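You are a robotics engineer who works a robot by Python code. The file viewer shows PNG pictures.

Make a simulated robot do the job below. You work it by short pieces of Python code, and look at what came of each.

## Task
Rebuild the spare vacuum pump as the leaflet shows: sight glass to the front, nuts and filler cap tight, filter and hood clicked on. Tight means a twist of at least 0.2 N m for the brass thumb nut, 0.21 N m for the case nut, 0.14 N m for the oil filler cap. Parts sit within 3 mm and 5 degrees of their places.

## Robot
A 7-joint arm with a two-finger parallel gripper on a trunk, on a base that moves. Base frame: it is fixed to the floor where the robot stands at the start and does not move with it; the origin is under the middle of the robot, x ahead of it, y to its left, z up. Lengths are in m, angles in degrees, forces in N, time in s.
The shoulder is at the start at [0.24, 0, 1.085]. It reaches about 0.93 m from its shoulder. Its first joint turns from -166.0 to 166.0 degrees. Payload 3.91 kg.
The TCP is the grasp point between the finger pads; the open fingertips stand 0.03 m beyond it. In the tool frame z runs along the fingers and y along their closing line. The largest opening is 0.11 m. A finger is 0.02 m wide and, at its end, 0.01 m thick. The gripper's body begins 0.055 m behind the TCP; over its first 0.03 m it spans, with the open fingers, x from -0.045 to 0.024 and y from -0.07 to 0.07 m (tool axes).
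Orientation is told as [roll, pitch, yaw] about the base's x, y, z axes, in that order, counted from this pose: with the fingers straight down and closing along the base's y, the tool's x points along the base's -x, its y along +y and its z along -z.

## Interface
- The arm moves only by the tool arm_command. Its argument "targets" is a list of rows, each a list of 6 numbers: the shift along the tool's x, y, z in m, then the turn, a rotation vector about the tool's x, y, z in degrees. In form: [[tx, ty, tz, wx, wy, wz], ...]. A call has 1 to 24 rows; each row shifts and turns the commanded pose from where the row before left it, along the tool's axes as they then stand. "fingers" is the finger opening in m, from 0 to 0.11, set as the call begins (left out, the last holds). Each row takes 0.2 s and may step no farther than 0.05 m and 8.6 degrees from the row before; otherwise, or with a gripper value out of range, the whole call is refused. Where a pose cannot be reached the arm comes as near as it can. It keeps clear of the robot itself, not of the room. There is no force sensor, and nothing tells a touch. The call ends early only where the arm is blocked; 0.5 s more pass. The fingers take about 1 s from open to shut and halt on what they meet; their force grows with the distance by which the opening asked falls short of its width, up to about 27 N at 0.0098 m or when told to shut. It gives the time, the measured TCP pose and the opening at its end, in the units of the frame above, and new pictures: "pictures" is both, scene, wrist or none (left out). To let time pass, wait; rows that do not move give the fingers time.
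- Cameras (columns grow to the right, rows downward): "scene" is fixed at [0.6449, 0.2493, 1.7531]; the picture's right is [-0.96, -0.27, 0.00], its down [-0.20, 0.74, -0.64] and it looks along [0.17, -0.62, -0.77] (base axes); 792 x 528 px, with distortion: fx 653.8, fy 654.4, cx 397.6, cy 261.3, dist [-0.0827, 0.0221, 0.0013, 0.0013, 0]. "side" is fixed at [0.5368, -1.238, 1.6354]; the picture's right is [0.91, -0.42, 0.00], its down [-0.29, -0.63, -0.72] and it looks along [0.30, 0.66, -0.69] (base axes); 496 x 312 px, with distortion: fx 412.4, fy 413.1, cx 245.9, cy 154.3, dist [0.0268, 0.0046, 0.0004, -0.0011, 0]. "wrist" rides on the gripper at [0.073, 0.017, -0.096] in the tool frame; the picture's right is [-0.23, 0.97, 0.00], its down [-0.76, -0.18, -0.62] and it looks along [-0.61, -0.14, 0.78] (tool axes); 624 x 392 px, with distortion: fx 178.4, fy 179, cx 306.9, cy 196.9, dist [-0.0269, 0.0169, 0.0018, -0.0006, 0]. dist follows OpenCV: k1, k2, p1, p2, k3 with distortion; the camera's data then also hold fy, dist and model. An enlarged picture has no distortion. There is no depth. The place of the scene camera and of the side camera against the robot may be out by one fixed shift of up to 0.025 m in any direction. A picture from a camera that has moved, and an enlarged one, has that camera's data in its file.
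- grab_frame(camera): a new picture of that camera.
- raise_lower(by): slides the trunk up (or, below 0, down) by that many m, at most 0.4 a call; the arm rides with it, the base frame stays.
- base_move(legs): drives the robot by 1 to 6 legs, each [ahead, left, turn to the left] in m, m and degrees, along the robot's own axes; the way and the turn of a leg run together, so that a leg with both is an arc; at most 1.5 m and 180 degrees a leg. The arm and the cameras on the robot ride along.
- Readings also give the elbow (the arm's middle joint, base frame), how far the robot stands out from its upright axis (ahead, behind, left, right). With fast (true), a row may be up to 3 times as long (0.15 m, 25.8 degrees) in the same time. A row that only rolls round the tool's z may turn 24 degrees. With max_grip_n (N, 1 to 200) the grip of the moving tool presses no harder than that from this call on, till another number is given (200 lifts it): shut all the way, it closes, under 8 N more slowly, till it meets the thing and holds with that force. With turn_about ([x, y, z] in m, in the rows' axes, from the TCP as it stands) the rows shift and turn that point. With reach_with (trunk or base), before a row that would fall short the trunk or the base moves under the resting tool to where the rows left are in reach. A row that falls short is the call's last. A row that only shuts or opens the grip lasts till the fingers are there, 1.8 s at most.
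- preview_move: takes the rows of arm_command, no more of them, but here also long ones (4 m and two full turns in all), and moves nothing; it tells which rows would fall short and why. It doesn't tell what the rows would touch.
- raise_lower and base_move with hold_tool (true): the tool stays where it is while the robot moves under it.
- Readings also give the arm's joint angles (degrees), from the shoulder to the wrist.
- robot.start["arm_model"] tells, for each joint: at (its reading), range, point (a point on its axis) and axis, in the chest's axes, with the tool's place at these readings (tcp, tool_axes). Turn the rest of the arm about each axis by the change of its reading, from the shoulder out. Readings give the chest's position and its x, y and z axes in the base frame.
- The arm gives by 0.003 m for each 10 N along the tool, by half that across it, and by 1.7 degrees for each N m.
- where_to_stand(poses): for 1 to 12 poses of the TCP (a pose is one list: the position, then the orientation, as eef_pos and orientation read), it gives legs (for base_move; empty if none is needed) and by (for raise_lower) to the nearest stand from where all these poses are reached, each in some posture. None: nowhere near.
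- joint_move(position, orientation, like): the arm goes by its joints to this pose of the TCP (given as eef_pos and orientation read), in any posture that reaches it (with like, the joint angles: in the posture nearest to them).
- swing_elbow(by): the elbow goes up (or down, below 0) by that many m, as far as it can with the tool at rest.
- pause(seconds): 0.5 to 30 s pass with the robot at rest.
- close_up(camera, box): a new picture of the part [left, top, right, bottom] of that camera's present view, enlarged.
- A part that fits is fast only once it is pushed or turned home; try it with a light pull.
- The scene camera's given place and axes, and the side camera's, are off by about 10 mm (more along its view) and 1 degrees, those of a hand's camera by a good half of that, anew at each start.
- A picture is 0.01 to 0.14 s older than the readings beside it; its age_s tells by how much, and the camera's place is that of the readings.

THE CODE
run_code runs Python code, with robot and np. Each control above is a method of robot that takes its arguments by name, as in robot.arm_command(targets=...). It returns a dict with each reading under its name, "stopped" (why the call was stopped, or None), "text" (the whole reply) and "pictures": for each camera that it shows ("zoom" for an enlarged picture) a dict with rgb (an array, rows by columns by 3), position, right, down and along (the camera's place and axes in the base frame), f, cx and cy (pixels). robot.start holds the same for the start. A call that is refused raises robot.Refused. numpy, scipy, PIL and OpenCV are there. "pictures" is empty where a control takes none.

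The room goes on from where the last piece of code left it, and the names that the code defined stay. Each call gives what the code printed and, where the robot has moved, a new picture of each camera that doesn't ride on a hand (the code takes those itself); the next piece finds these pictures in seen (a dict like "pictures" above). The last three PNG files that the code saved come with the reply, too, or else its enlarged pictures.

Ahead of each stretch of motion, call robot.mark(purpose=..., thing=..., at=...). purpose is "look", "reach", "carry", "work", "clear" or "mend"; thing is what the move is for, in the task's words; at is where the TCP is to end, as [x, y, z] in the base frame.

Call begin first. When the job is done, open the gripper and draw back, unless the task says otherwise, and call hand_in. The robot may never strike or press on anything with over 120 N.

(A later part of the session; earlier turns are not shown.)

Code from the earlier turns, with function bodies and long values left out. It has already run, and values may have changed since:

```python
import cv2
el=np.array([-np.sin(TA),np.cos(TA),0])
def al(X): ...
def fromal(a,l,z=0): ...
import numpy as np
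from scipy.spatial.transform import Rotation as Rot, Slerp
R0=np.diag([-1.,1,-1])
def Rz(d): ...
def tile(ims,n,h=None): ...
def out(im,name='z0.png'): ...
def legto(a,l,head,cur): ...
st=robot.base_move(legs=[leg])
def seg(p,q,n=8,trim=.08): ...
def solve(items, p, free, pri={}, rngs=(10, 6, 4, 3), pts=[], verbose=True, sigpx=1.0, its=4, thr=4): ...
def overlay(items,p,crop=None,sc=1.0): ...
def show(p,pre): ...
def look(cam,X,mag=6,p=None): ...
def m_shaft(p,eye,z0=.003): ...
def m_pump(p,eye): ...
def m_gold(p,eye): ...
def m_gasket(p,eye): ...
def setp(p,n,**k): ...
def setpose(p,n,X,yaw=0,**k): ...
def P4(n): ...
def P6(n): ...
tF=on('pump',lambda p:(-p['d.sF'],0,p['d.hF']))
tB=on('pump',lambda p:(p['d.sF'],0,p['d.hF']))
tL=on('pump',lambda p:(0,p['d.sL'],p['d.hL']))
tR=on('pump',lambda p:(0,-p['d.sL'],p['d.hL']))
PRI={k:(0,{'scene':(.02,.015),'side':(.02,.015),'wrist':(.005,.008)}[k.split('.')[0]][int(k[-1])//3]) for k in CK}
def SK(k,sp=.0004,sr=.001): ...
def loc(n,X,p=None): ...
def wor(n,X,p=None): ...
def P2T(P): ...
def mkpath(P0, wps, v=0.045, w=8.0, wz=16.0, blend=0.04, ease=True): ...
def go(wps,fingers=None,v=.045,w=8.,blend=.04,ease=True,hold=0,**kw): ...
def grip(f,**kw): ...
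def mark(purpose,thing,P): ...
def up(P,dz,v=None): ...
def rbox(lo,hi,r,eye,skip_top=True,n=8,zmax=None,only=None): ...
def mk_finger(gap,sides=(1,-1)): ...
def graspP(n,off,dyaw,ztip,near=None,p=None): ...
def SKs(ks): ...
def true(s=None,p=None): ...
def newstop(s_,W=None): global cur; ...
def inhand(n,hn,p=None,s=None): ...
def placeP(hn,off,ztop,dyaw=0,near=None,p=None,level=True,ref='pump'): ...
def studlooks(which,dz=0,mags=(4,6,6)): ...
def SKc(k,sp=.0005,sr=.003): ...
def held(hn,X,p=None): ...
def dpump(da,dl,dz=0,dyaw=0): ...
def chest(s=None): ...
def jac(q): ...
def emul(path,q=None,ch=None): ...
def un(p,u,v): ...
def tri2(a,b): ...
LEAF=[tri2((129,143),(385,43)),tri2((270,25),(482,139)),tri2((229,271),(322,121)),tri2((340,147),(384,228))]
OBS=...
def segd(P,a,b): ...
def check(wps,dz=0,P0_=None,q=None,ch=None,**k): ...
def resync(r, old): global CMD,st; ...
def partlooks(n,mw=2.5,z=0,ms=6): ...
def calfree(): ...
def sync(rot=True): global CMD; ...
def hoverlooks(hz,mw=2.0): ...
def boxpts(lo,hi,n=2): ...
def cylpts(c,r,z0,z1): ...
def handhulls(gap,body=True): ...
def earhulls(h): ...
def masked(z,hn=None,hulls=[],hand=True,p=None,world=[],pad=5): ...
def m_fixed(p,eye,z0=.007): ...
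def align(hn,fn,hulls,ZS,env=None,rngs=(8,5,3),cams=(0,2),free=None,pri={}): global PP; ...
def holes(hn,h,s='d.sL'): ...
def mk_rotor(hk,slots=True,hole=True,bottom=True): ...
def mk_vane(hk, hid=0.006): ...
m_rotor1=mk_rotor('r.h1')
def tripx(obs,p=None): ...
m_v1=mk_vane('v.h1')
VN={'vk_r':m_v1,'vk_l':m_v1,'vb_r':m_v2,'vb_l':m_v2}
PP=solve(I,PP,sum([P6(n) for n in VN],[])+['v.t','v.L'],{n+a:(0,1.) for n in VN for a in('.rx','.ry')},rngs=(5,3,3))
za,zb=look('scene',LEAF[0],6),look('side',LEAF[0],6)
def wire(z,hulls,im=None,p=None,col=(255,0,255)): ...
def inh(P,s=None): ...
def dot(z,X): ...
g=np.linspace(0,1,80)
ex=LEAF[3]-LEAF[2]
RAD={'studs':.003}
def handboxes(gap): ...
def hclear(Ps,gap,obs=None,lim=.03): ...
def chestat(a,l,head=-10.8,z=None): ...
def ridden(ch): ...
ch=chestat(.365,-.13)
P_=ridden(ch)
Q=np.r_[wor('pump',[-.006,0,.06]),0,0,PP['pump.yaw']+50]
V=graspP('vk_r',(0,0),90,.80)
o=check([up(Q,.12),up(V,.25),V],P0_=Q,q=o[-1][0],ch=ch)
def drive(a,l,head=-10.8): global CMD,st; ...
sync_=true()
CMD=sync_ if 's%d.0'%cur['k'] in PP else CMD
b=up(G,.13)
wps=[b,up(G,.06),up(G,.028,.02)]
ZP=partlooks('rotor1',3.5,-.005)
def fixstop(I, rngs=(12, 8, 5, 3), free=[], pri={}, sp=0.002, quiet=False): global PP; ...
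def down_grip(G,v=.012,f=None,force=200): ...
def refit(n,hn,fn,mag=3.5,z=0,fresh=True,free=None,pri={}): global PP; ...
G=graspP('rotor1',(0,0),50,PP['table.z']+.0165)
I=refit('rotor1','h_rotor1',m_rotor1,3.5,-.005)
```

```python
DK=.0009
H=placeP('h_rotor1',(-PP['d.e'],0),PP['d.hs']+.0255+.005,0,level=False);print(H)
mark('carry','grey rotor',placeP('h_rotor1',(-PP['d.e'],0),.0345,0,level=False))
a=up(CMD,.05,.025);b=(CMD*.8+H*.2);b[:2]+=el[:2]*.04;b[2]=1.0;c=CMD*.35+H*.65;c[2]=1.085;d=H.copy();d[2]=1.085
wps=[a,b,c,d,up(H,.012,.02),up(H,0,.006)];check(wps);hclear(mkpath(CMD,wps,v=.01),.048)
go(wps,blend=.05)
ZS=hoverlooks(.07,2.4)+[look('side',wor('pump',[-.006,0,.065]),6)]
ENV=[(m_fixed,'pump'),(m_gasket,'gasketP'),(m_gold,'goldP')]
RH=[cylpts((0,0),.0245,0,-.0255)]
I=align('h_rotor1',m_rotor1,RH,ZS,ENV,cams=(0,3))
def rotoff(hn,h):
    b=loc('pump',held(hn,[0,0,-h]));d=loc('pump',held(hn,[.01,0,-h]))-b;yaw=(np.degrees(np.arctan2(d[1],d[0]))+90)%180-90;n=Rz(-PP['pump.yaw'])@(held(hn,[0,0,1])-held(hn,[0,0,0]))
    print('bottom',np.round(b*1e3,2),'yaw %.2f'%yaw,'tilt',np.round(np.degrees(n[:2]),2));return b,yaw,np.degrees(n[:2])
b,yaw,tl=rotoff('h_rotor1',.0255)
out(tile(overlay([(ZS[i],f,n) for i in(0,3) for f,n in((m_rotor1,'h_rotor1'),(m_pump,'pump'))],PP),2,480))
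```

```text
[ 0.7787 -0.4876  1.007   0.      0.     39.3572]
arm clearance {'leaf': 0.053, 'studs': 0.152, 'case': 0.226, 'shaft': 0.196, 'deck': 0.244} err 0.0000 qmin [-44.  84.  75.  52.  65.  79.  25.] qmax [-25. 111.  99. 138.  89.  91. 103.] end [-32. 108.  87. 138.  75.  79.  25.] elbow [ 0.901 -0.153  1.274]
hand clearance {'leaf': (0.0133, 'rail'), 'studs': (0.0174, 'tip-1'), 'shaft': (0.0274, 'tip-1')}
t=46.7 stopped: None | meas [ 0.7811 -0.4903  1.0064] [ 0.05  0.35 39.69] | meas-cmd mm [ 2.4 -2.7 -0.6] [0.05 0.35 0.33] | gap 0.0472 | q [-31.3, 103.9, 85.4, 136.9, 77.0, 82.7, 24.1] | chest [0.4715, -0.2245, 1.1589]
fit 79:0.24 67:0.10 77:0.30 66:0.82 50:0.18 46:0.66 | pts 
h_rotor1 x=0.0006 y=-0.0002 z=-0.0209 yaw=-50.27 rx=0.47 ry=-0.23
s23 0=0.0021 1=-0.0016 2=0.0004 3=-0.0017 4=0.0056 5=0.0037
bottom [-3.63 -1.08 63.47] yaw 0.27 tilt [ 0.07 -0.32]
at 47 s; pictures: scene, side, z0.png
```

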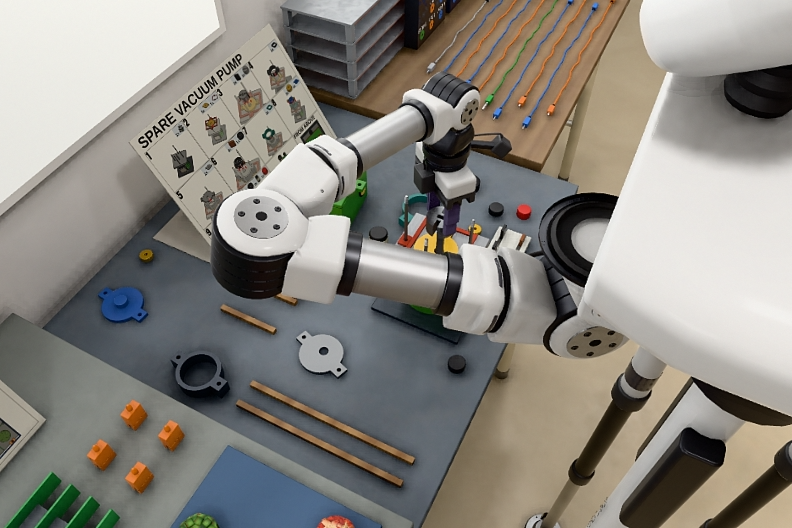

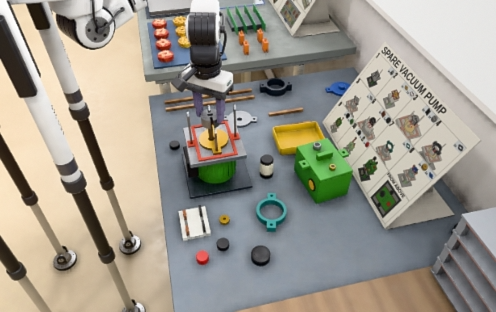

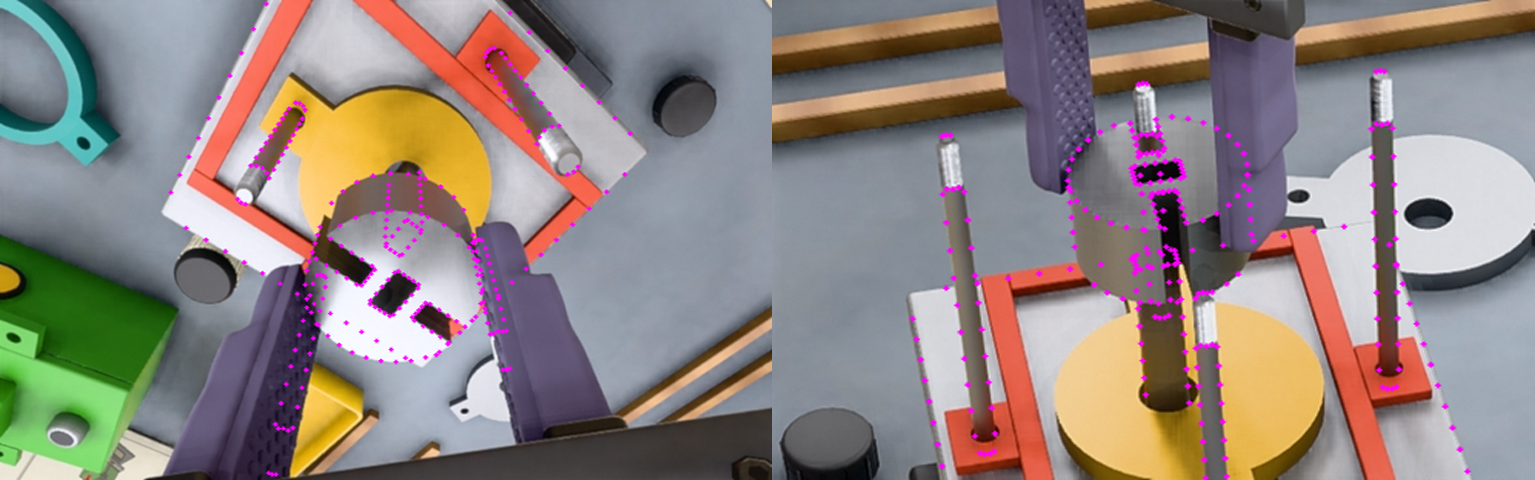

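```python
sync(False);CMD[4]+=.2;CMD[5]+=.3
H=CMD+dpump(-.006-b[0],-b[1],-.003,-yaw)
go([H],v=.002,ease=False)
ZS=hoverlooks(.07,2.4)+[look('side',wor('pump',[-.006,0,.065]),6),look('scene',wor('pump',[-.006,0,.065]),6)]
I=align('h_rotor1',m_rotor1,RH,ZS,ENV,cams=(0,3));b,yaw,tl=rotoff('h_rotor1',.0255)
out(tile(overlay([(ZS[i],f,n) for i in(3,4) for f,n in((m_rotor1,'h_rotor1'),(m_pump,'pump'))],PP),2,480))
```

```text
sync mm [ 2.1 -1.6  0.4] [0.13 0.31 0.21]
t=47.5 stopped: None | meas [ 0.7785 -0.4894  1.0035] [ 0.13  0.32 39.22] | meas-cmd mm [-0.2 -1.8 -0.9] [ 0.13  0.12 -0.17] | gap 0.0472 | q [-31.3, 103.7, 85.8, 137.4, 77.5, 82.5, 24.2] | chest [0.4715, -0.2244, 1.1589]
fit 77:0.21 67:0.12 80:0.27 65:0.82 47:0.14 46:0.59 | pts 
h_rotor1 x=0.0006 y=-0.0002 z=-0.0208 yaw=-50.38 rx=0.41 ry=-0.37
s24 0=-0.0002 1=0.0000 2=-0.0006 3=-0.0007 4=0.0047 5=-0.0011
bottom [-6.27 -0.13 59.96] yaw -0.08 tilt [ 0.02 -0.16]
at 48 s; pictures: scene, side, z0.png
```

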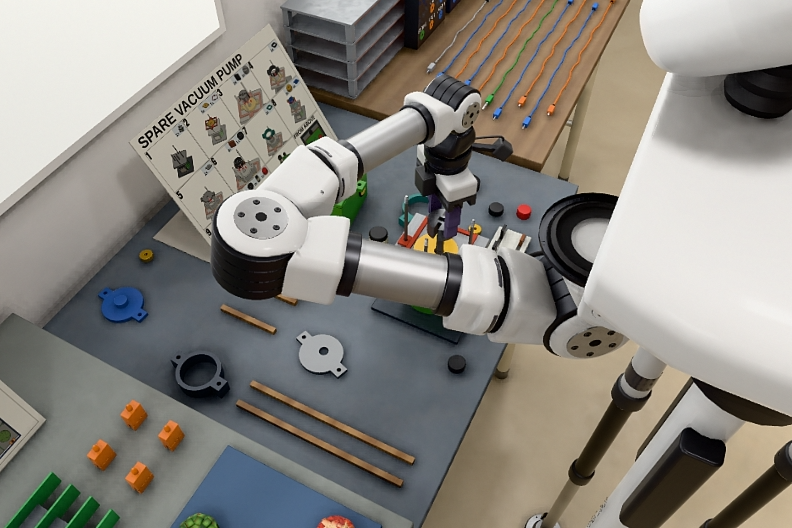

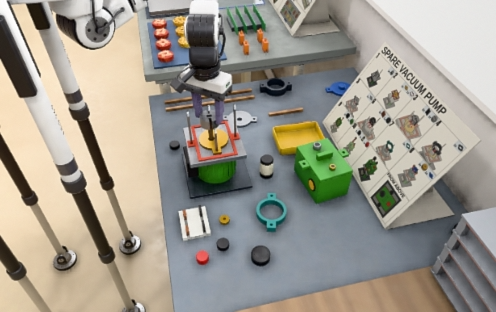

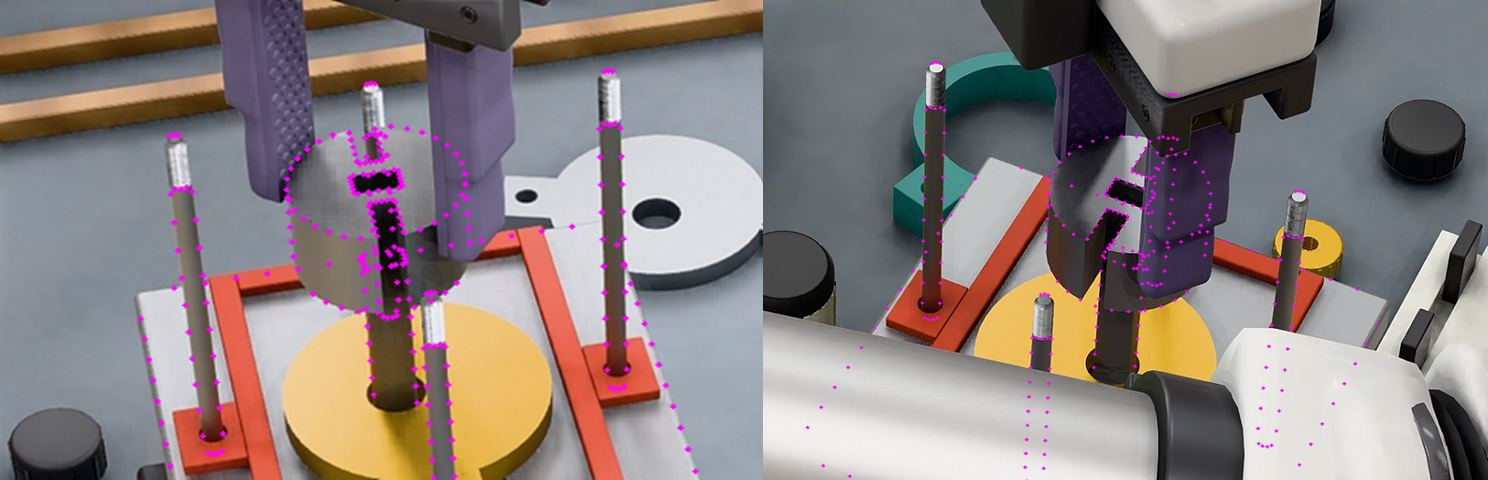

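```python
sync(False)
H=CMD+dpump(-.006-b[0],-b[1],0,0)
go([up(H,-.001,.002),up(H,-.009,.003)],blend=0,ease=False)
ZS=hoverlooks(.07,2.4)+[look('side',wor('pump',[-.006,0,.065]),6),look('scene',wor('pump',[-.006,0,.065]),6)]
I=align('h_rotor1',m_rotor1,RH,ZS,ENV,cams=(0,3));b,yaw,tl=rotoff('h_rotor1',.0255)
out(tile(overlay([(ZS[i],f,n) for i in(3,) for f,n in((m_rotor1,'h_rotor1'),)],PP),2,330))
```

```text
sync mm [-0.2  0.  -0.6] [ 0.14  0.23 -0.06]
t=48.6 stopped: None | meas [ 0.7799 -0.4883  0.9945] [ 0.09  0.32 39.18] | meas-cmd mm [ 1.2 -0.8 -0.4] [ 0.09  0.12 -0.21] | gap 0.0472 | q [-31.1, 103.2, 87.3, 137.5, 78.9, 81.9, 24.0] | chest [0.4715, -0.2244, 1.1589]
fit 77:0.24 67:0.14 80:0.28 61:0.78 46:0.14 43:0.49 | pts 
h_rotor1 x=0.0006 y=-0.0002 z=-0.0209 yaw=-50.44 rx=0.44 ry=-0.24
s25 0=0.0006 1=-0.0001 2=0.0002 3=-0.0006 4=0.0046 5=-0.0001
bottom [-5.46  0.03 51.15] yaw -0.09 tilt [ 0.14 -0.2 ]
at 49 s; pictures: scene, side, z0.png
```

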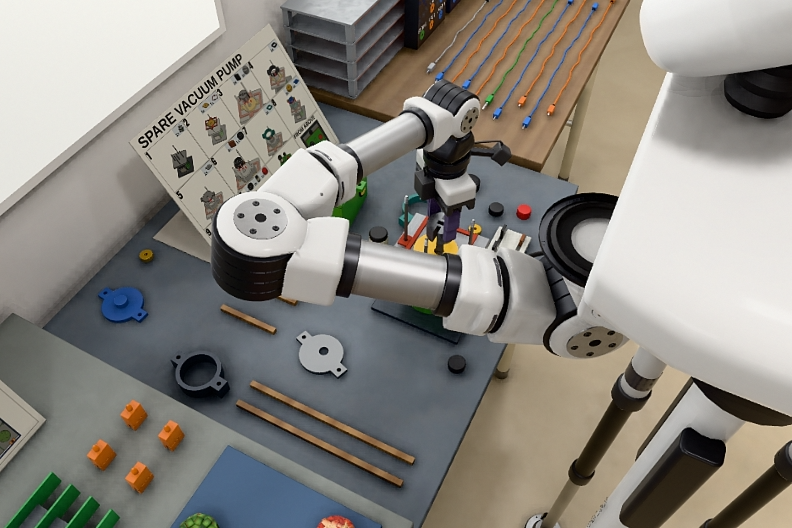

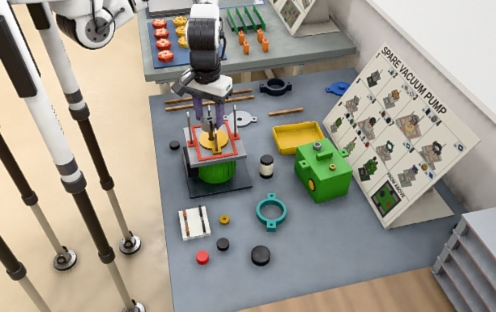

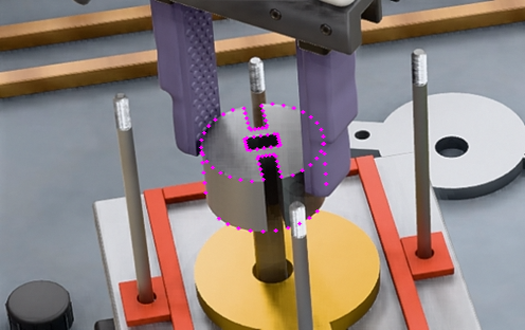

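```python
H=CMD+dpump(-.0004,0,0,0)
go([up(H,-.034,.012),up(H,-(b[2]-.0090),.004)],blend=0)
mark('clear','grey rotor',np.r_[CMD[:2],1.06])
grip(.058)
ZR=[look('wrist',wor('pump',[-.006,0,.03]),3.2),look('side',wor('pump',[-.006,0,.03]),6)]
setpose(PP,'rotor1P',wor('pump',[-.006,0,.0344]),PP['pump.yaw'],rx=0,ry=0)
I=[(masked(z),m_rotor1,'rotor1P') for z in ZR];fixstop(I+[(masked(ZR[0],world=[cylpts(wor('rotor1P',[0,0,0]),.025,.932,.906)]),f,n) for f,n in ENV],free=P4('rotor1P'),rngs=(6,4,3))
print(np.round(loc('pump',wor('rotor1P',[0,0,0]))*1e3,2),PP['rotor1P.yaw']-PP['pump.yaw'])
im0=overlay(I,PP)
def vaneG(n,depth=.006): return graspP(n,(0,0),90,PP[n+'.z']-depth,near=79)
def from_pump_to(G,hov,zsafe=1.06,f=None,vlast=.02):
    a=CMD.copy();a[2]=zsafe
    go([a],v=.04,quiet=True,ease=False) if False else None
    m=CMD*.3+G*.7;m[2]=zsafe;b=G.copy();b[2]=zsafe-.04
    return [a,m,b,up(G,hov+.03),up(G,hov,vlast)]
G=vaneG('vk_l');wps=from_pump_to(G,.02);path=mkpath(CMD,wps,blend=.03);check(wps);hclear(mkpath(CMD,wps,v=.008,blend=.03),.058)
out(tile(im0,2,330))
```

```text
t=50.1 stopped: None | meas [ 0.7794 -0.4885  0.9529] [ 0.09  0.36 39.22] | meas-cmd mm [ 1.  -1.1  0.2] [ 0.09  0.16 -0.17] | gap 0.0472 | q [-30.0, 100.7, 94.4, 138.1, 85.8, 78.9, 22.7] | chest [0.4715, -0.2244, 1.1589]
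t=50.9 stopped: None | meas [ 0.7793 -0.4886  0.953 ] [ 0.03  0.36 39.22] | meas-cmd mm [ 1.  -1.1  0.3] [ 0.03  0.16 -0.17] | gap 0.0582 | q [-30.0, 100.7, 94.4, 138.1, 85.9, 78.9, 22.7] | chest [0.4713, -0.2243, 1.159]
fit 77:0.20 55:0.19 80:0.33 45:1.26 53:0.32 | pts 
[-5.78  0.38 34.44] -0.14878561330287887
arm clearance {'leaf': 0.397, 'studs': 0.063, 'case': 0.246, 'shaft': 0.101, 'deck': 0.116} err 0.0000 qmin [-32. 102.  78. 123.  67.  63. -36.] qmax [  5. 115. 114. 138.  92.  85.  25.] end [  5. 103. 114. 123.  92.  63. -36.] elbow [ 0.902 -0.369  1.227]
hand clearance {'studs': (0.0069, 'rail'), 'shaft': (0.0218, 'tip-1'), 'deck': (0.0267, 'box')}
at 51 s; pictures: scene, side, z0.png
```

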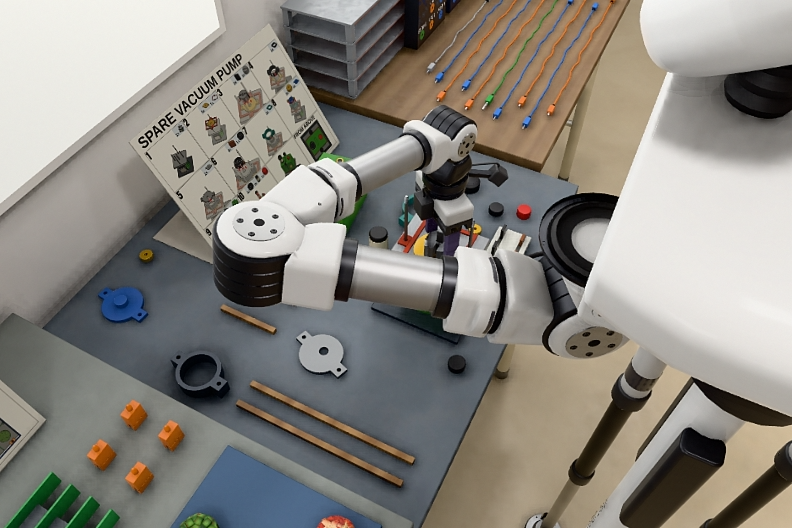

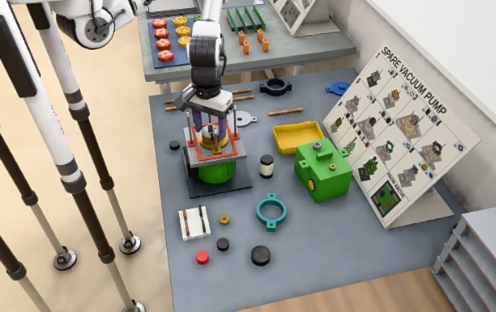

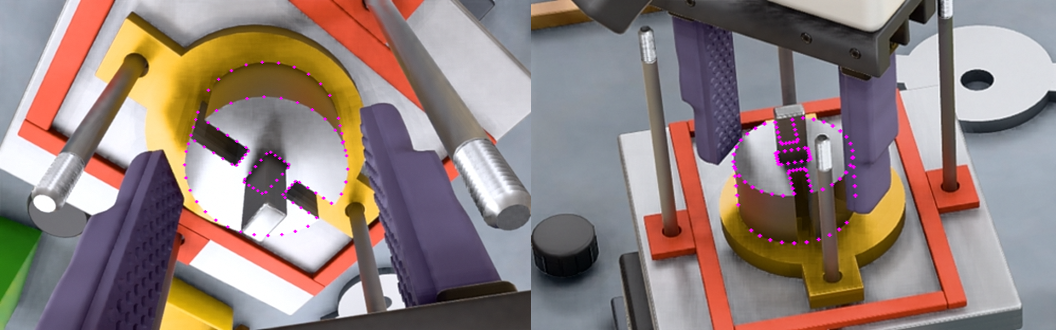

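```python
def lift(z=1.06,v=.045):
    a=CMD.copy();a[2]=z;go([a],v=v,quiet=True)
def travel(G,hov,f,zsafe=None,vlast=.02,chk=True):
    zs=zsafe or CMD[2];m=CMD*.35+G*.65;m[2]=zs;b=G.copy();b[2]=max(zs-.06,G[2]+hov+.04);wps=[m,b,up(G,hov+.025),up(G,hov,vlast)]
    if chk: check(wps);hclear(mkpath(CMD,wps,v=.008,blend=.04),max(f,cur['gap']))
    go(wps,fingers=f,blend=.04)
lift()
mark('reach','black vane',G)
travel(G,.016,.022)
ZP=[look('wrist',wor('vk_l',[0,0,-.01]),4),look('wrist',wor('vk_l',[-.02,-.025,-.01]),2.5),look('side',wor('vk_l',[0,0,0]),6)]
I=[(masked(z),VN[n],n) for z in ZP[1:2] for n in VN]+[(masked(ZP[0]),m_v1,'vk_l'),(ZP[2],mk_finger(cur['gap']),'h_f')]
fixstop(I);show(PP,'s%d'%cur['k'])
out(tile(overlay([(z,VN[n],n) for z in ZP for n in VN]+I[-1:],PP),3,400))
```

```text
arm clearance {'leaf': 0.397, 'studs': 0.061, 'case': 0.244, 'shaft': 0.099, 'deck': 0.112} err 0.0000 qmin [-30. 103.  78. 123.  67.  62. -36.] qmax [  5. 115. 115. 135.  92.  85.  20.] end [  5. 103. 115. 123.  92.  62. -36.] elbow [ 0.901 -0.371  1.226]
hand clearance {'studs': (0.0211, 'tip+1'), 'deck': (0.0251, 'box')}
t=54.6 stopped: None | meas [ 0.6952 -0.6151  0.8516] [-0.12 -0.03 79.44] | meas-cmd mm [ 0.6 -0.9  0.3] [-0.12 -0.03 -0.03] | gap 0.0224 | q [2.1, 95.0, 109.8, 122.7, 96.7, 70.8, -35.3] | chest [0.4721, -0.2224, 1.1604]
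fit 32:0.36 31:0.51 32:0.45 31:0.41 32:0.48 41:0.93 | pts 
s29 0=0.0003 1=0.0003 2=0.0015 3=0.0004 4=-0.0018 5=-0.0011
at 55 s; pictures: scene, side, z0.png
```

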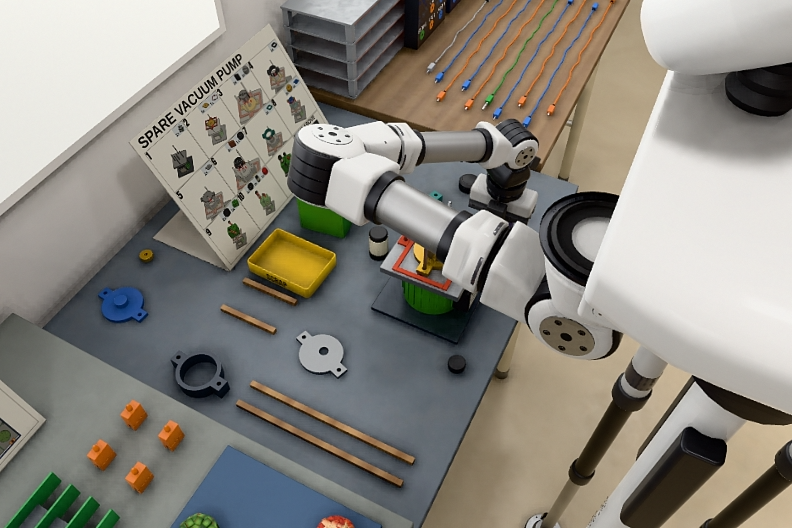

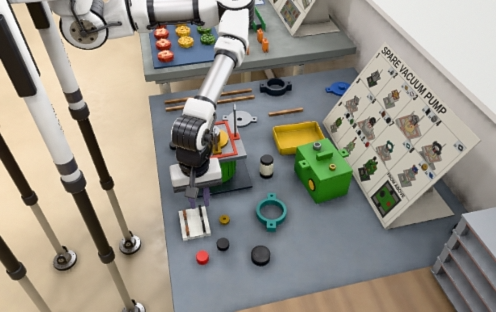

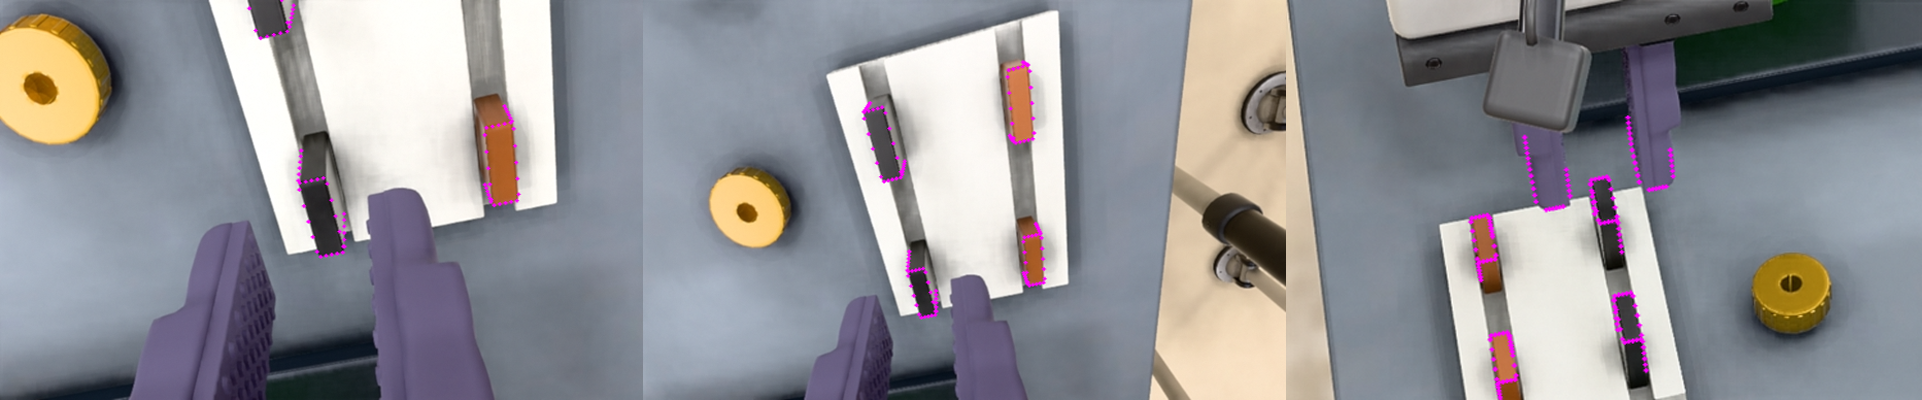

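```python
sync(False);G=vaneG('vk_l',.0065)
down_grip(G,.008,force=12)
def vanefit(n,hn,fn):
    global PP
    inhand(n,hn);setp(PP,hn,y=0,yaw=-90,rx=0,ry=0)
    zs=[masked(look('wrist',held(hn,[0,0,-.008]),6),pad=2),masked(look('side',held(hn,[0,0,-.008]),6),pad=2)]
    I=[(zs[0],fn,hn)]
    PP=solve(I,PP,[hn+'.x',hn+'.y',hn+'.z'],{hn+'.y':(0,.0003),hn+'.z':(PP[hn+'.z'],.0007)},rngs=(10,6,3));show(PP,hn);return I+[(zs[1],fn,hn)]
def mk_vane_full(hk):
    def f(p,eye):
        t,L,h=p['v.t']/2,p['v.L']/2,p[hk];o=rbox([-t,-L,-h],[t,L,0],.0004,eye,skip_top=False,n=8)
        g=1 if eye[1]>0 else -1;return o+[seg([-t,g*L,0],[t,g*L,0],5)]
    return f
m_v1f=mk_vane_full('v.h1');m_v2f=mk_vane_full('v.h2')
I=vanefit('vk_l','h_v',m_v1f);out(tile(overlay(I,PP),2,400))
```

```text
sync mm [0.3 0.3 1.5] [-0.1  -0.04 -0.06]
t=57.5 stopped: None | meas [ 0.695  -0.6145  0.8332] [-0.12 -0.06 79.43] | meas-cmd mm [ 0.4 -0.3 -1.6] [-0.12 -0.06 -0.04] | gap 0.0055 | q [2.7, 93.4, 111.9, 121.8, 99.0, 69.7, -35.6] | chest [0.4721, -0.2225, 1.1604]
fit 19:0.30 | pts 
h_v x=-0.0004 y=0.0001 z=-0.0235 yaw=-90.00 rx=0.00 ry=0.00
at 58 s; pictures: scene, side, z0.png
```

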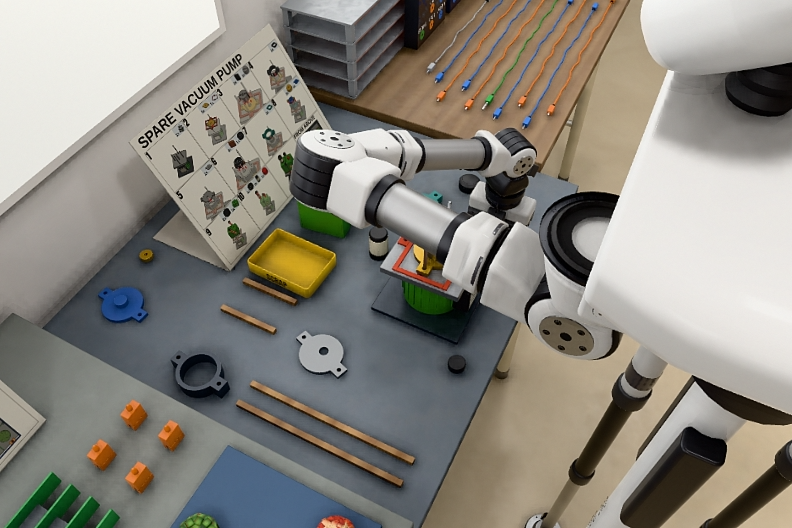

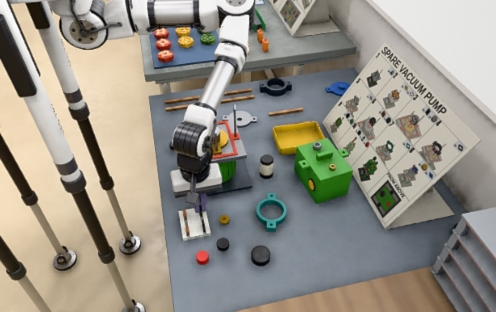

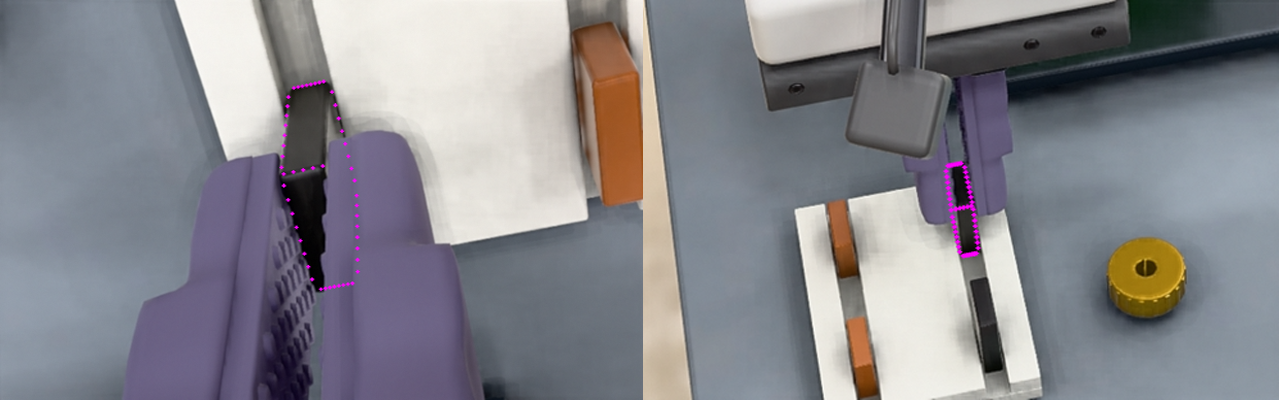

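```python
def vane_to(ref,g,hn,hk,gapz=.004,zsafe=1.075):
    H=placeP(hn,(0,g*.0186),PP[hk]+gapz,0,level=False,ref=ref)
    a=up(CMD,.02,.012);b=CMD.copy();b[2]=zsafe-.05;c=CMD*.6+H*.4;c[2]=zsafe;d=H.copy();d[2]=zsafe
    wps=[a,b,c,d,up(H,.012,.02),up(H,0,.006)];check(wps);hclear(mkpath(CMD,wps,v=.008,blend=.03),.006);go(wps,blend=.03)
def vane_align(ref,g,hn,fn,hk,rfn,env):
    X=held(hn,[0,0,-PP[hk]]);ZS=[look('wrist',wor(ref,[0,0,0]),2.4),look('wrist',X,5.5),look('side',X,6),look('scene',X,6)]
    VH=[boxpts([-.0032,-.0095,-PP[hk]],[.0032,.0095,0])]
    c=wor(ref,[0,0,0]);rot=[cylpts(c,.0245,c[2],c[2]-PP[hk])]
    sh=[boxpts([-.0125,-.004,0.03],[.0005,.004,.059])@Rz(PP['pump.yaw']).T+wor('pump',[0,0,0])]
    I=[(masked(z,hn,VH,world=sh),rfn,ref) for z in ZS[:2]]+[(masked(ZS[1],hn,VH),lambda p,e:m_shaft(p,e,z0=c[2]-PP['pump.z']+.002),'pump')]+[(masked(ZS[0],hn,VH,world=rot),f,n) for f,n in env]+[(ZS[2],mk_finger(cur['gap']),'h_f',.4)]
    fixstop(I,rngs=(10,6,4,3));show(PP,'s%d'%cur['k'])
    b=loc(ref,held(hn,[0,0,-PP[hk]]));d=loc(ref,held(hn,[.01,0,-PP[hk]]))-b;yaw=(np.degrees(np.arctan2(d[1],d[0]))+90)%180-90;print('vane bottom in rotor frame',np.round(b*1e3,2),'yaw %.2f'%yaw)
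    out(tile(overlay([(z,f,n) for z in ZS[1:] for f,n in((fn,hn),(rfn,ref))],PP),3,400));return b,yaw
mark('carry','black vane',placeP('h_v',(0,.0186),.007,0,level=False,ref='rotor1P'))
vane_to('rotor1P',1,'h_v','v.h1')
b,yaw=vane_align('rotor1P',1,'h_v',m_v1f,'v.h1',m_rotor1,ENV)
```

```text
arm clearance {'leaf': 0.363, 'studs': 0.042, 'case': 0.223, 'shaft': 0.077, 'deck': 0.102} err 0.0000 qmin [-36.  94.  75. 122.  67.  70. -36.] qmax [  2. 109. 111. 140.  98.  89. -13.] end [-35. 101.  88. 140.  82.  83. -15.] elbow [ 0.908 -0.131  1.228]
hand clearance {'deck': (0.0235, 'box'), 'studs': (0.0123, 'fin-1'), 'shaft': (0.0053, 'tip-1')}
t=61.2 stopped: None | meas [ 0.7827 -0.4698  0.9831] [ 0.03 -0.14 78.77] | meas-cmd mm [-0.5 -1.5 -1.4] [ 0.03 -0.14 -0.11] | gap 0.0056 | q [-34.4, 99.9, 87.8, 139.7, 81.8, 84.0, -14.8] | chest [0.4716, -0.2229, 1.1588]
fit 52:0.19 26:0.33 24:0.79 106:0.50 84:1.03 49:0.30 40:0.41 | pts 
s32 0=-0.0001 1=-0.0004 2=-0.0010 3=0.0024 4=0.0017 5=-0.0013
vane bottom in rotor frame [-0.12 18.24  3.05] yaw -0.07
at 61 s; pictures: scene, side, z0.png
```

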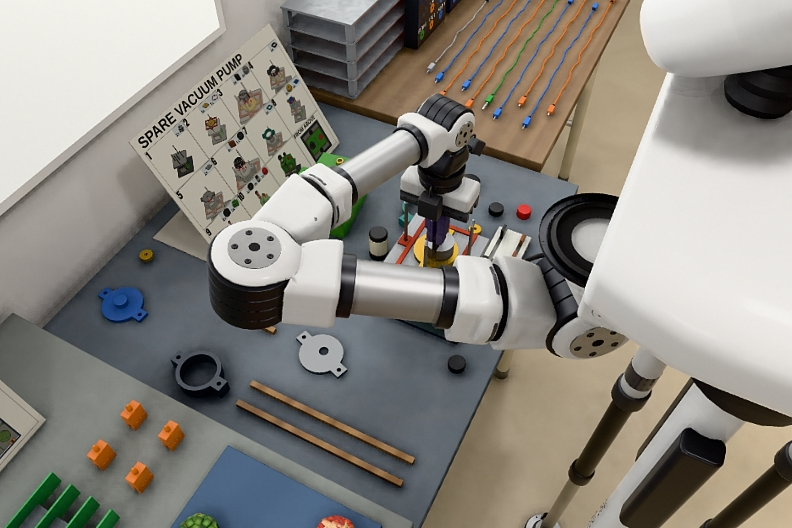

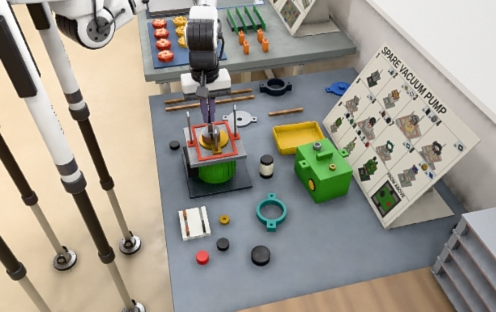

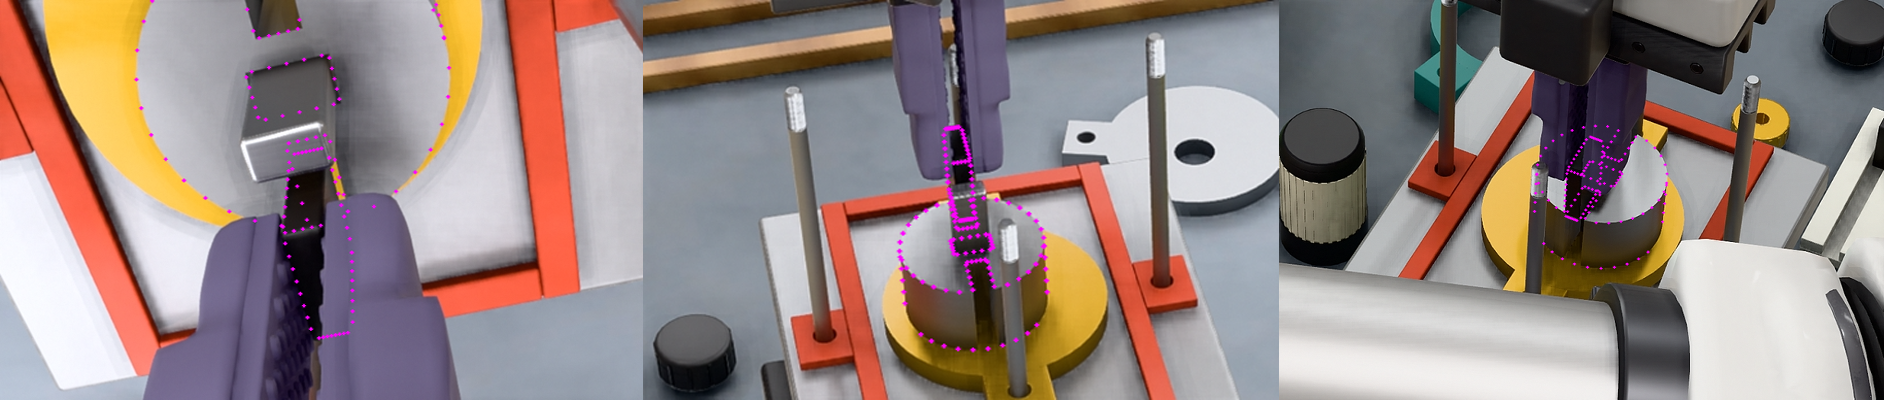

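```python
sync(False);H=CMD+dpump(-b[0],.0187-b[1],0,0)
go([up(H,-.0015,.0015),up(H,-.008,.003)],blend=0,ease=False)
b,yaw=vane_align('rotor1P',1,'h_v',m_v1f,'v.h1',m_rotor1,ENV)
```

```text
sync mm [-0.1 -0.4 -1. ] [ 0.13 -0.12 -0.07]
t=62.3 stopped: None | meas [ 0.7836 -0.47    0.9744] [ 0.03 -0.15 78.83] | meas-cmd mm [ 0.3 -1.6 -1.2] [ 0.03 -0.15 -0.05] | gap 0.0056 | q [-34.2, 99.4, 89.3, 139.8, 83.3, 83.5, -15.0] | chest [0.4717, -0.2229, 1.1588]
fit 52:0.17 31:0.26 17:0.71 101:0.43 82:1.01 46:0.31 37:0.71 | pts 
s33 0=0.0002 1=-0.0002 2=-0.0009 3=0.0029 4=0.0018 5=-0.0006
vane bottom in rotor frame [ 0.2  18.54 -5.82] yaw -0.03
at 62 s; pictures: scene, side, z0.png
```

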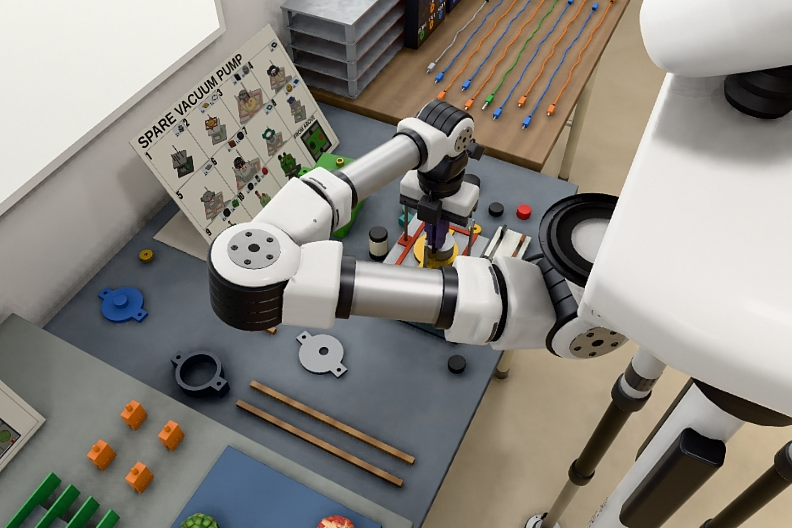

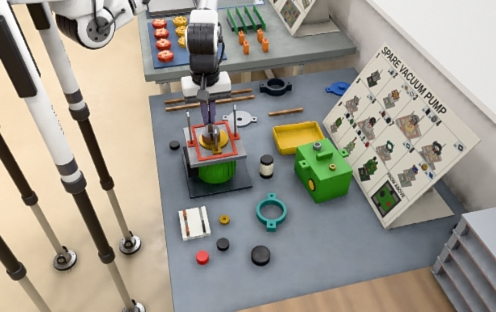

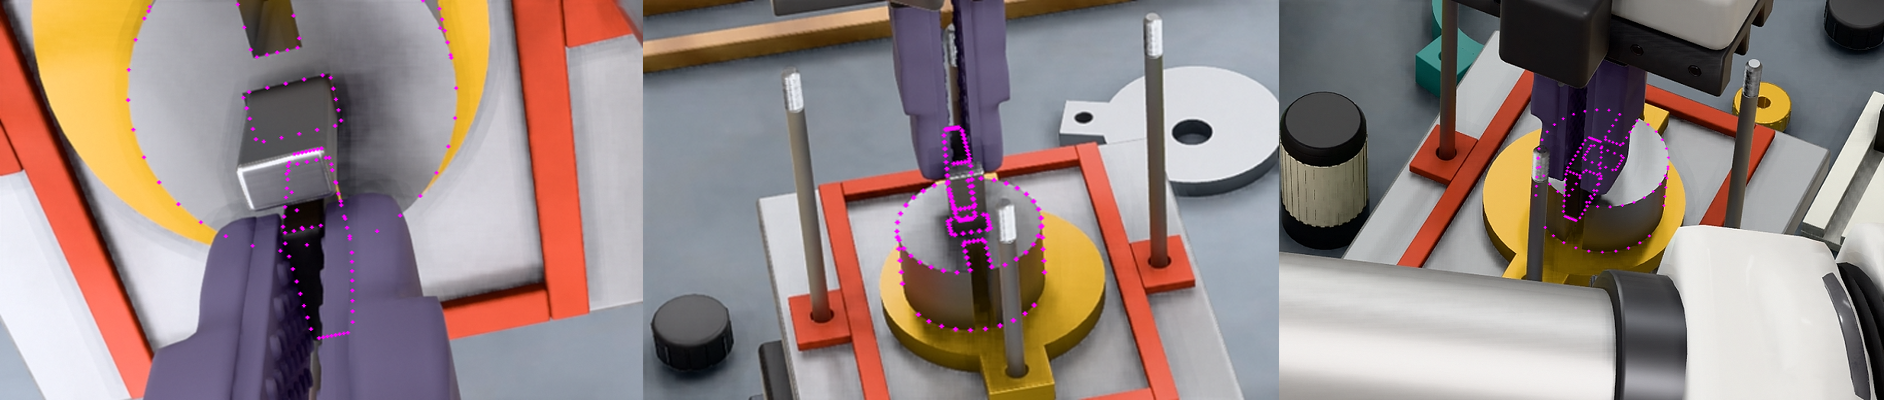

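```python
sync(False)
go([CMD+dpump(-.0002,0,-(b[2]+.0185-.0010))],v=.005)
mark('clear','black vane',np.r_[CMD[:2],1.06])
grip(.018)
X=wor('rotor1P',[0,.018,0]);ZS=[look('wrist',X,5),look('side',X,6),look('scene',X,6)]
setpose(PP,'v1L',wor('rotor1P',[0,.0186,0]),PP['rotor1P.yaw'],rx=0,ry=0)
out(tile([cv2.resize(im,None,fx=1,fy=1) for im in overlay([(z,m_v1f,'v1L') for z in ZS],PP,crop=60,sc=2)],3,400))
```

```text
sync mm [ 0.2 -0.2 -0.9] [ 0.13 -0.14 -0.03]
t=63.4 stopped: None | meas [ 0.7832 -0.4697  0.9635] [ 0.02 -0.16 78.84] | meas-cmd mm [-0.  -1.1  0.5] [ 0.02 -0.16 -0.04] | gap 0.0056 | q [-34.1, 98.8, 91.3, 140.1, 85.2, 82.6, -15.3] | chest [0.4716, -0.2229, 1.1588]
t=64.4 stopped: None | meas [ 0.7832 -0.4696  0.9635] [ 0.02 -0.15 78.84] | meas-cmd mm [-0.1 -1.1  0.5] [ 0.02 -0.15 -0.04] | gap 0.0182 | q [-34.1, 98.8, 91.2, 140.1, 85.2, 82.6, -15.3] | chest [0.4716, -0.223, 1.1588]
at 64 s; pictures: scene, side, z0.png
```

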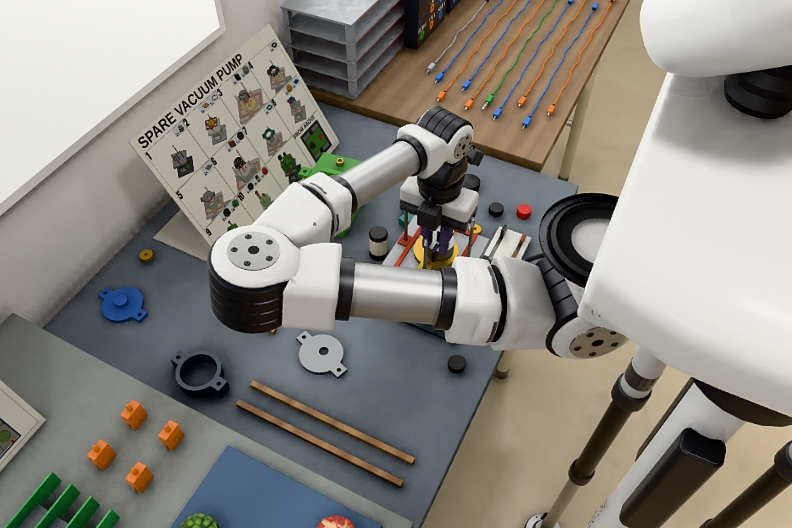

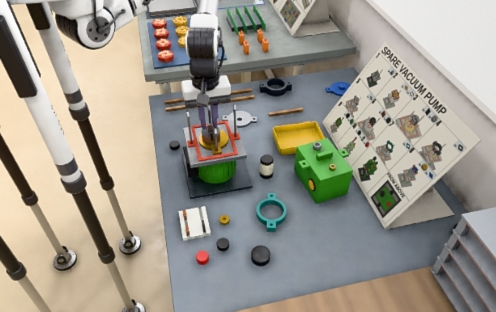

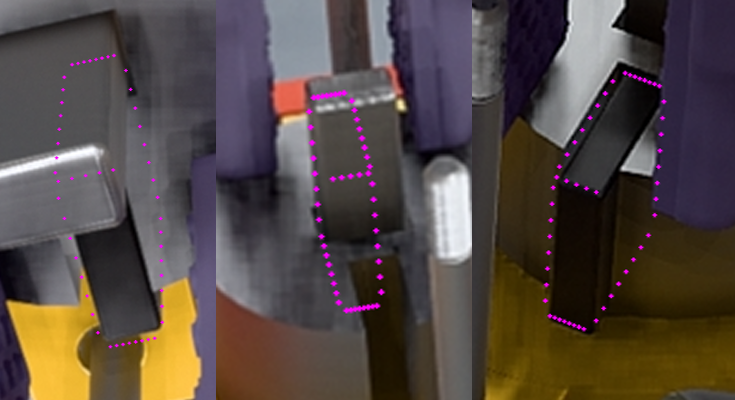

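```python
def fetch_hover(G,hov,f=None,zsafe=1.06,vlast=.02,gap=None):
    # one flowing path: straight up out of the pump, over, and down to a hover
    a=CMD.copy();a[2]=zsafe;m=CMD*.35+G*.65;m[2]=zsafe;b=G.copy();b[2]=max(zsafe-.06,G[2]+hov+.04);wps=[a,m,b,up(G,hov+.025),up(G,hov,vlast)]
    check(wps,blend=.025);hclear(mkpath(CMD,wps,v=.008,blend=.025),f or cur['gap']);go(wps,fingers=f,blend=.025)
G=vaneG('vk_r');mark('reach','black vane',G)
fetch_hover(G,.016)
def rackfix(n,others):
    ZP=[look('wrist',wor(n,[0,0,-.01]),4),look('wrist',wor('vb_r',[.02,.02,-.005]),2.5),look('side',wor(n,[0,0,0]),6)]
    I=[(masked(ZP[1]),VN[k],k) for k in others]+[(masked(ZP[0]),VN[n],n),(ZP[2],mk_finger(cur['gap']),'h_f')]
    fixstop(I);show(PP,'s%d'%cur['k'])
    out(tile(overlay([(z,VN[k],k) for z in ZP for k in others]+I[-1:],PP),3,330));return [np.median(np.abs(r)) if len(r) else 9 for r in solve.stats]
rackfix('vk_r',['vk_r','vb_r','vb_l'])
```

```text
arm clearance {'leaf': 0.373, 'studs': 0.064, 'case': 0.23, 'shaft': 0.103, 'deck': 0.13} err 0.0000 qmin [-35.  95.  76. 115.  70.  70. -34.] qmax [  9. 109. 109. 140.  94.  89. -14.] end [  9.  95. 109. 115.  94.  70. -34.] elbow [ 0.897 -0.395  1.179]
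hand clearance {'studs': (0.0123, 'rail'), 'shaft': (0.0054, 'fin+1')}
t=67.5 stopped: None | meas [ 0.6861 -0.663   0.852 ] [-0.05 -0.15 79.72] | meas-cmd mm [ 0.6 -1.8  0.7] [-0.05 -0.15  0.02] | gap 0.0182 | q [8.8, 93.7, 108.7, 114.6, 94.5, 71.7, -34.1] | chest [0.4719, -0.2231, 1.1607]
fit 31:0.48 32:0.20 18:0.26 30:0.57 43:1.10 | pts 
s36 0=0.0000 1=0.0004 2=0.0020 3=0.0025 4=-0.0013 5=0.0008
at 67 s; pictures: scene, side, z0.png
```

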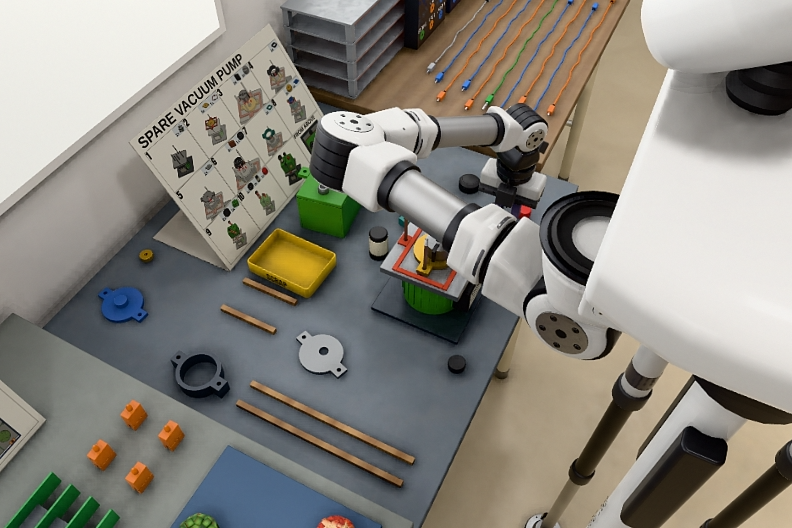

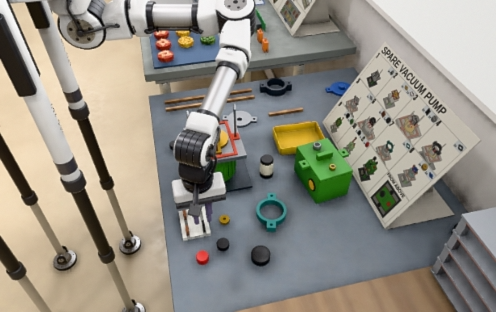

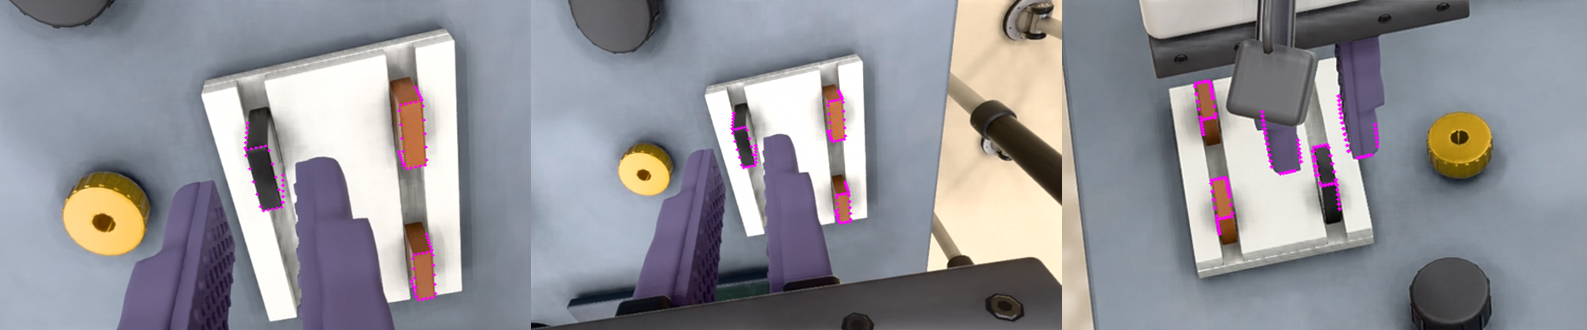

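```python
def sync(wz=1.):
    global CMD
    d=true()-CMD;d[3:]=0;d[2]*=wz;CMD=CMD+d;print('sync mm',np.round(d[:3]*1e3,1))
sync(.3);G=vaneG('vk_r',.0065)
down_grip(G,.008,force=12)
I=vanefit('vk_r','h_v',m_v1f)
assert .004<cur['gap']<.007
mark('carry','black vane',placeP('h_v',(0,-.0186),.007,0,level=False,ref='rotor1P'))
vane_to('rotor1P',-1,'h_v','v.h1')
b,yaw=vane_align('rotor1P',-1,'h_v',m_v1f,'v.h1',m_rotor1,ENV)
```

```text
sync mm [0.  0.4 0.6]
t=70.3 stopped: None | meas [ 0.6848 -0.6628  0.8342] [-0.12 -0.16 79.76] | meas-cmd mm [-0.7 -1.6 -0.5] [-0.12 -0.16  0.06] | gap 0.0053 | q [9.4, 92.3, 110.4, 113.6, 96.3, 70.7, -34.3] | chest [0.4718, -0.2232, 1.1607]
fit 18:0.18 | pts 
h_v x=-0.0003 y=0.0001 z=-0.0235 yaw=-90.00 rx=0.00 ry=0.00
arm clearance {'leaf': 0.366, 'studs': 0.054, 'case': 0.221, 'shaft': 0.092, 'deck': 0.12} err 0.0000 qmin [-28.  93.  77. 114.  68.  71. -34.] qmax [  9. 109. 110. 136.  96.  89. -16.] end [-27. 101.  89. 136.  82.  83. -18.] elbow [ 0.919 -0.175  1.23 ]
hand clearance {'studs': (0.0137, 'fin-1'), 'shaft': (0.0039, 'tip+1')}
t=73.8 stopped: None | meas [ 0.7754 -0.5058  0.9851] [-0.1  -0.08 78.71] | meas-cmd mm [-0.6 -0.9  0.6] [-0.1  -0.08 -0.17] | gap 0.0053 | q [-27.1, 101.0, 88.8, 135.8, 81.5, 83.1, -17.8] | chest [0.4716, -0.2226, 1.1582]
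fit 18:0.17 25:0.52 0:0.00 101:0.30 92:1.05 46:0.22 36:0.66 | pts 
s39 0=-0.0004 1=-0.0002 2=0.0002 3=0.0005 4=-0.0009 5=-0.0027
vane bottom in rotor frame [ -0.29 -18.81   4.18] yaw -0.16
at 74 s; pictures: scene, side, z0.png
```

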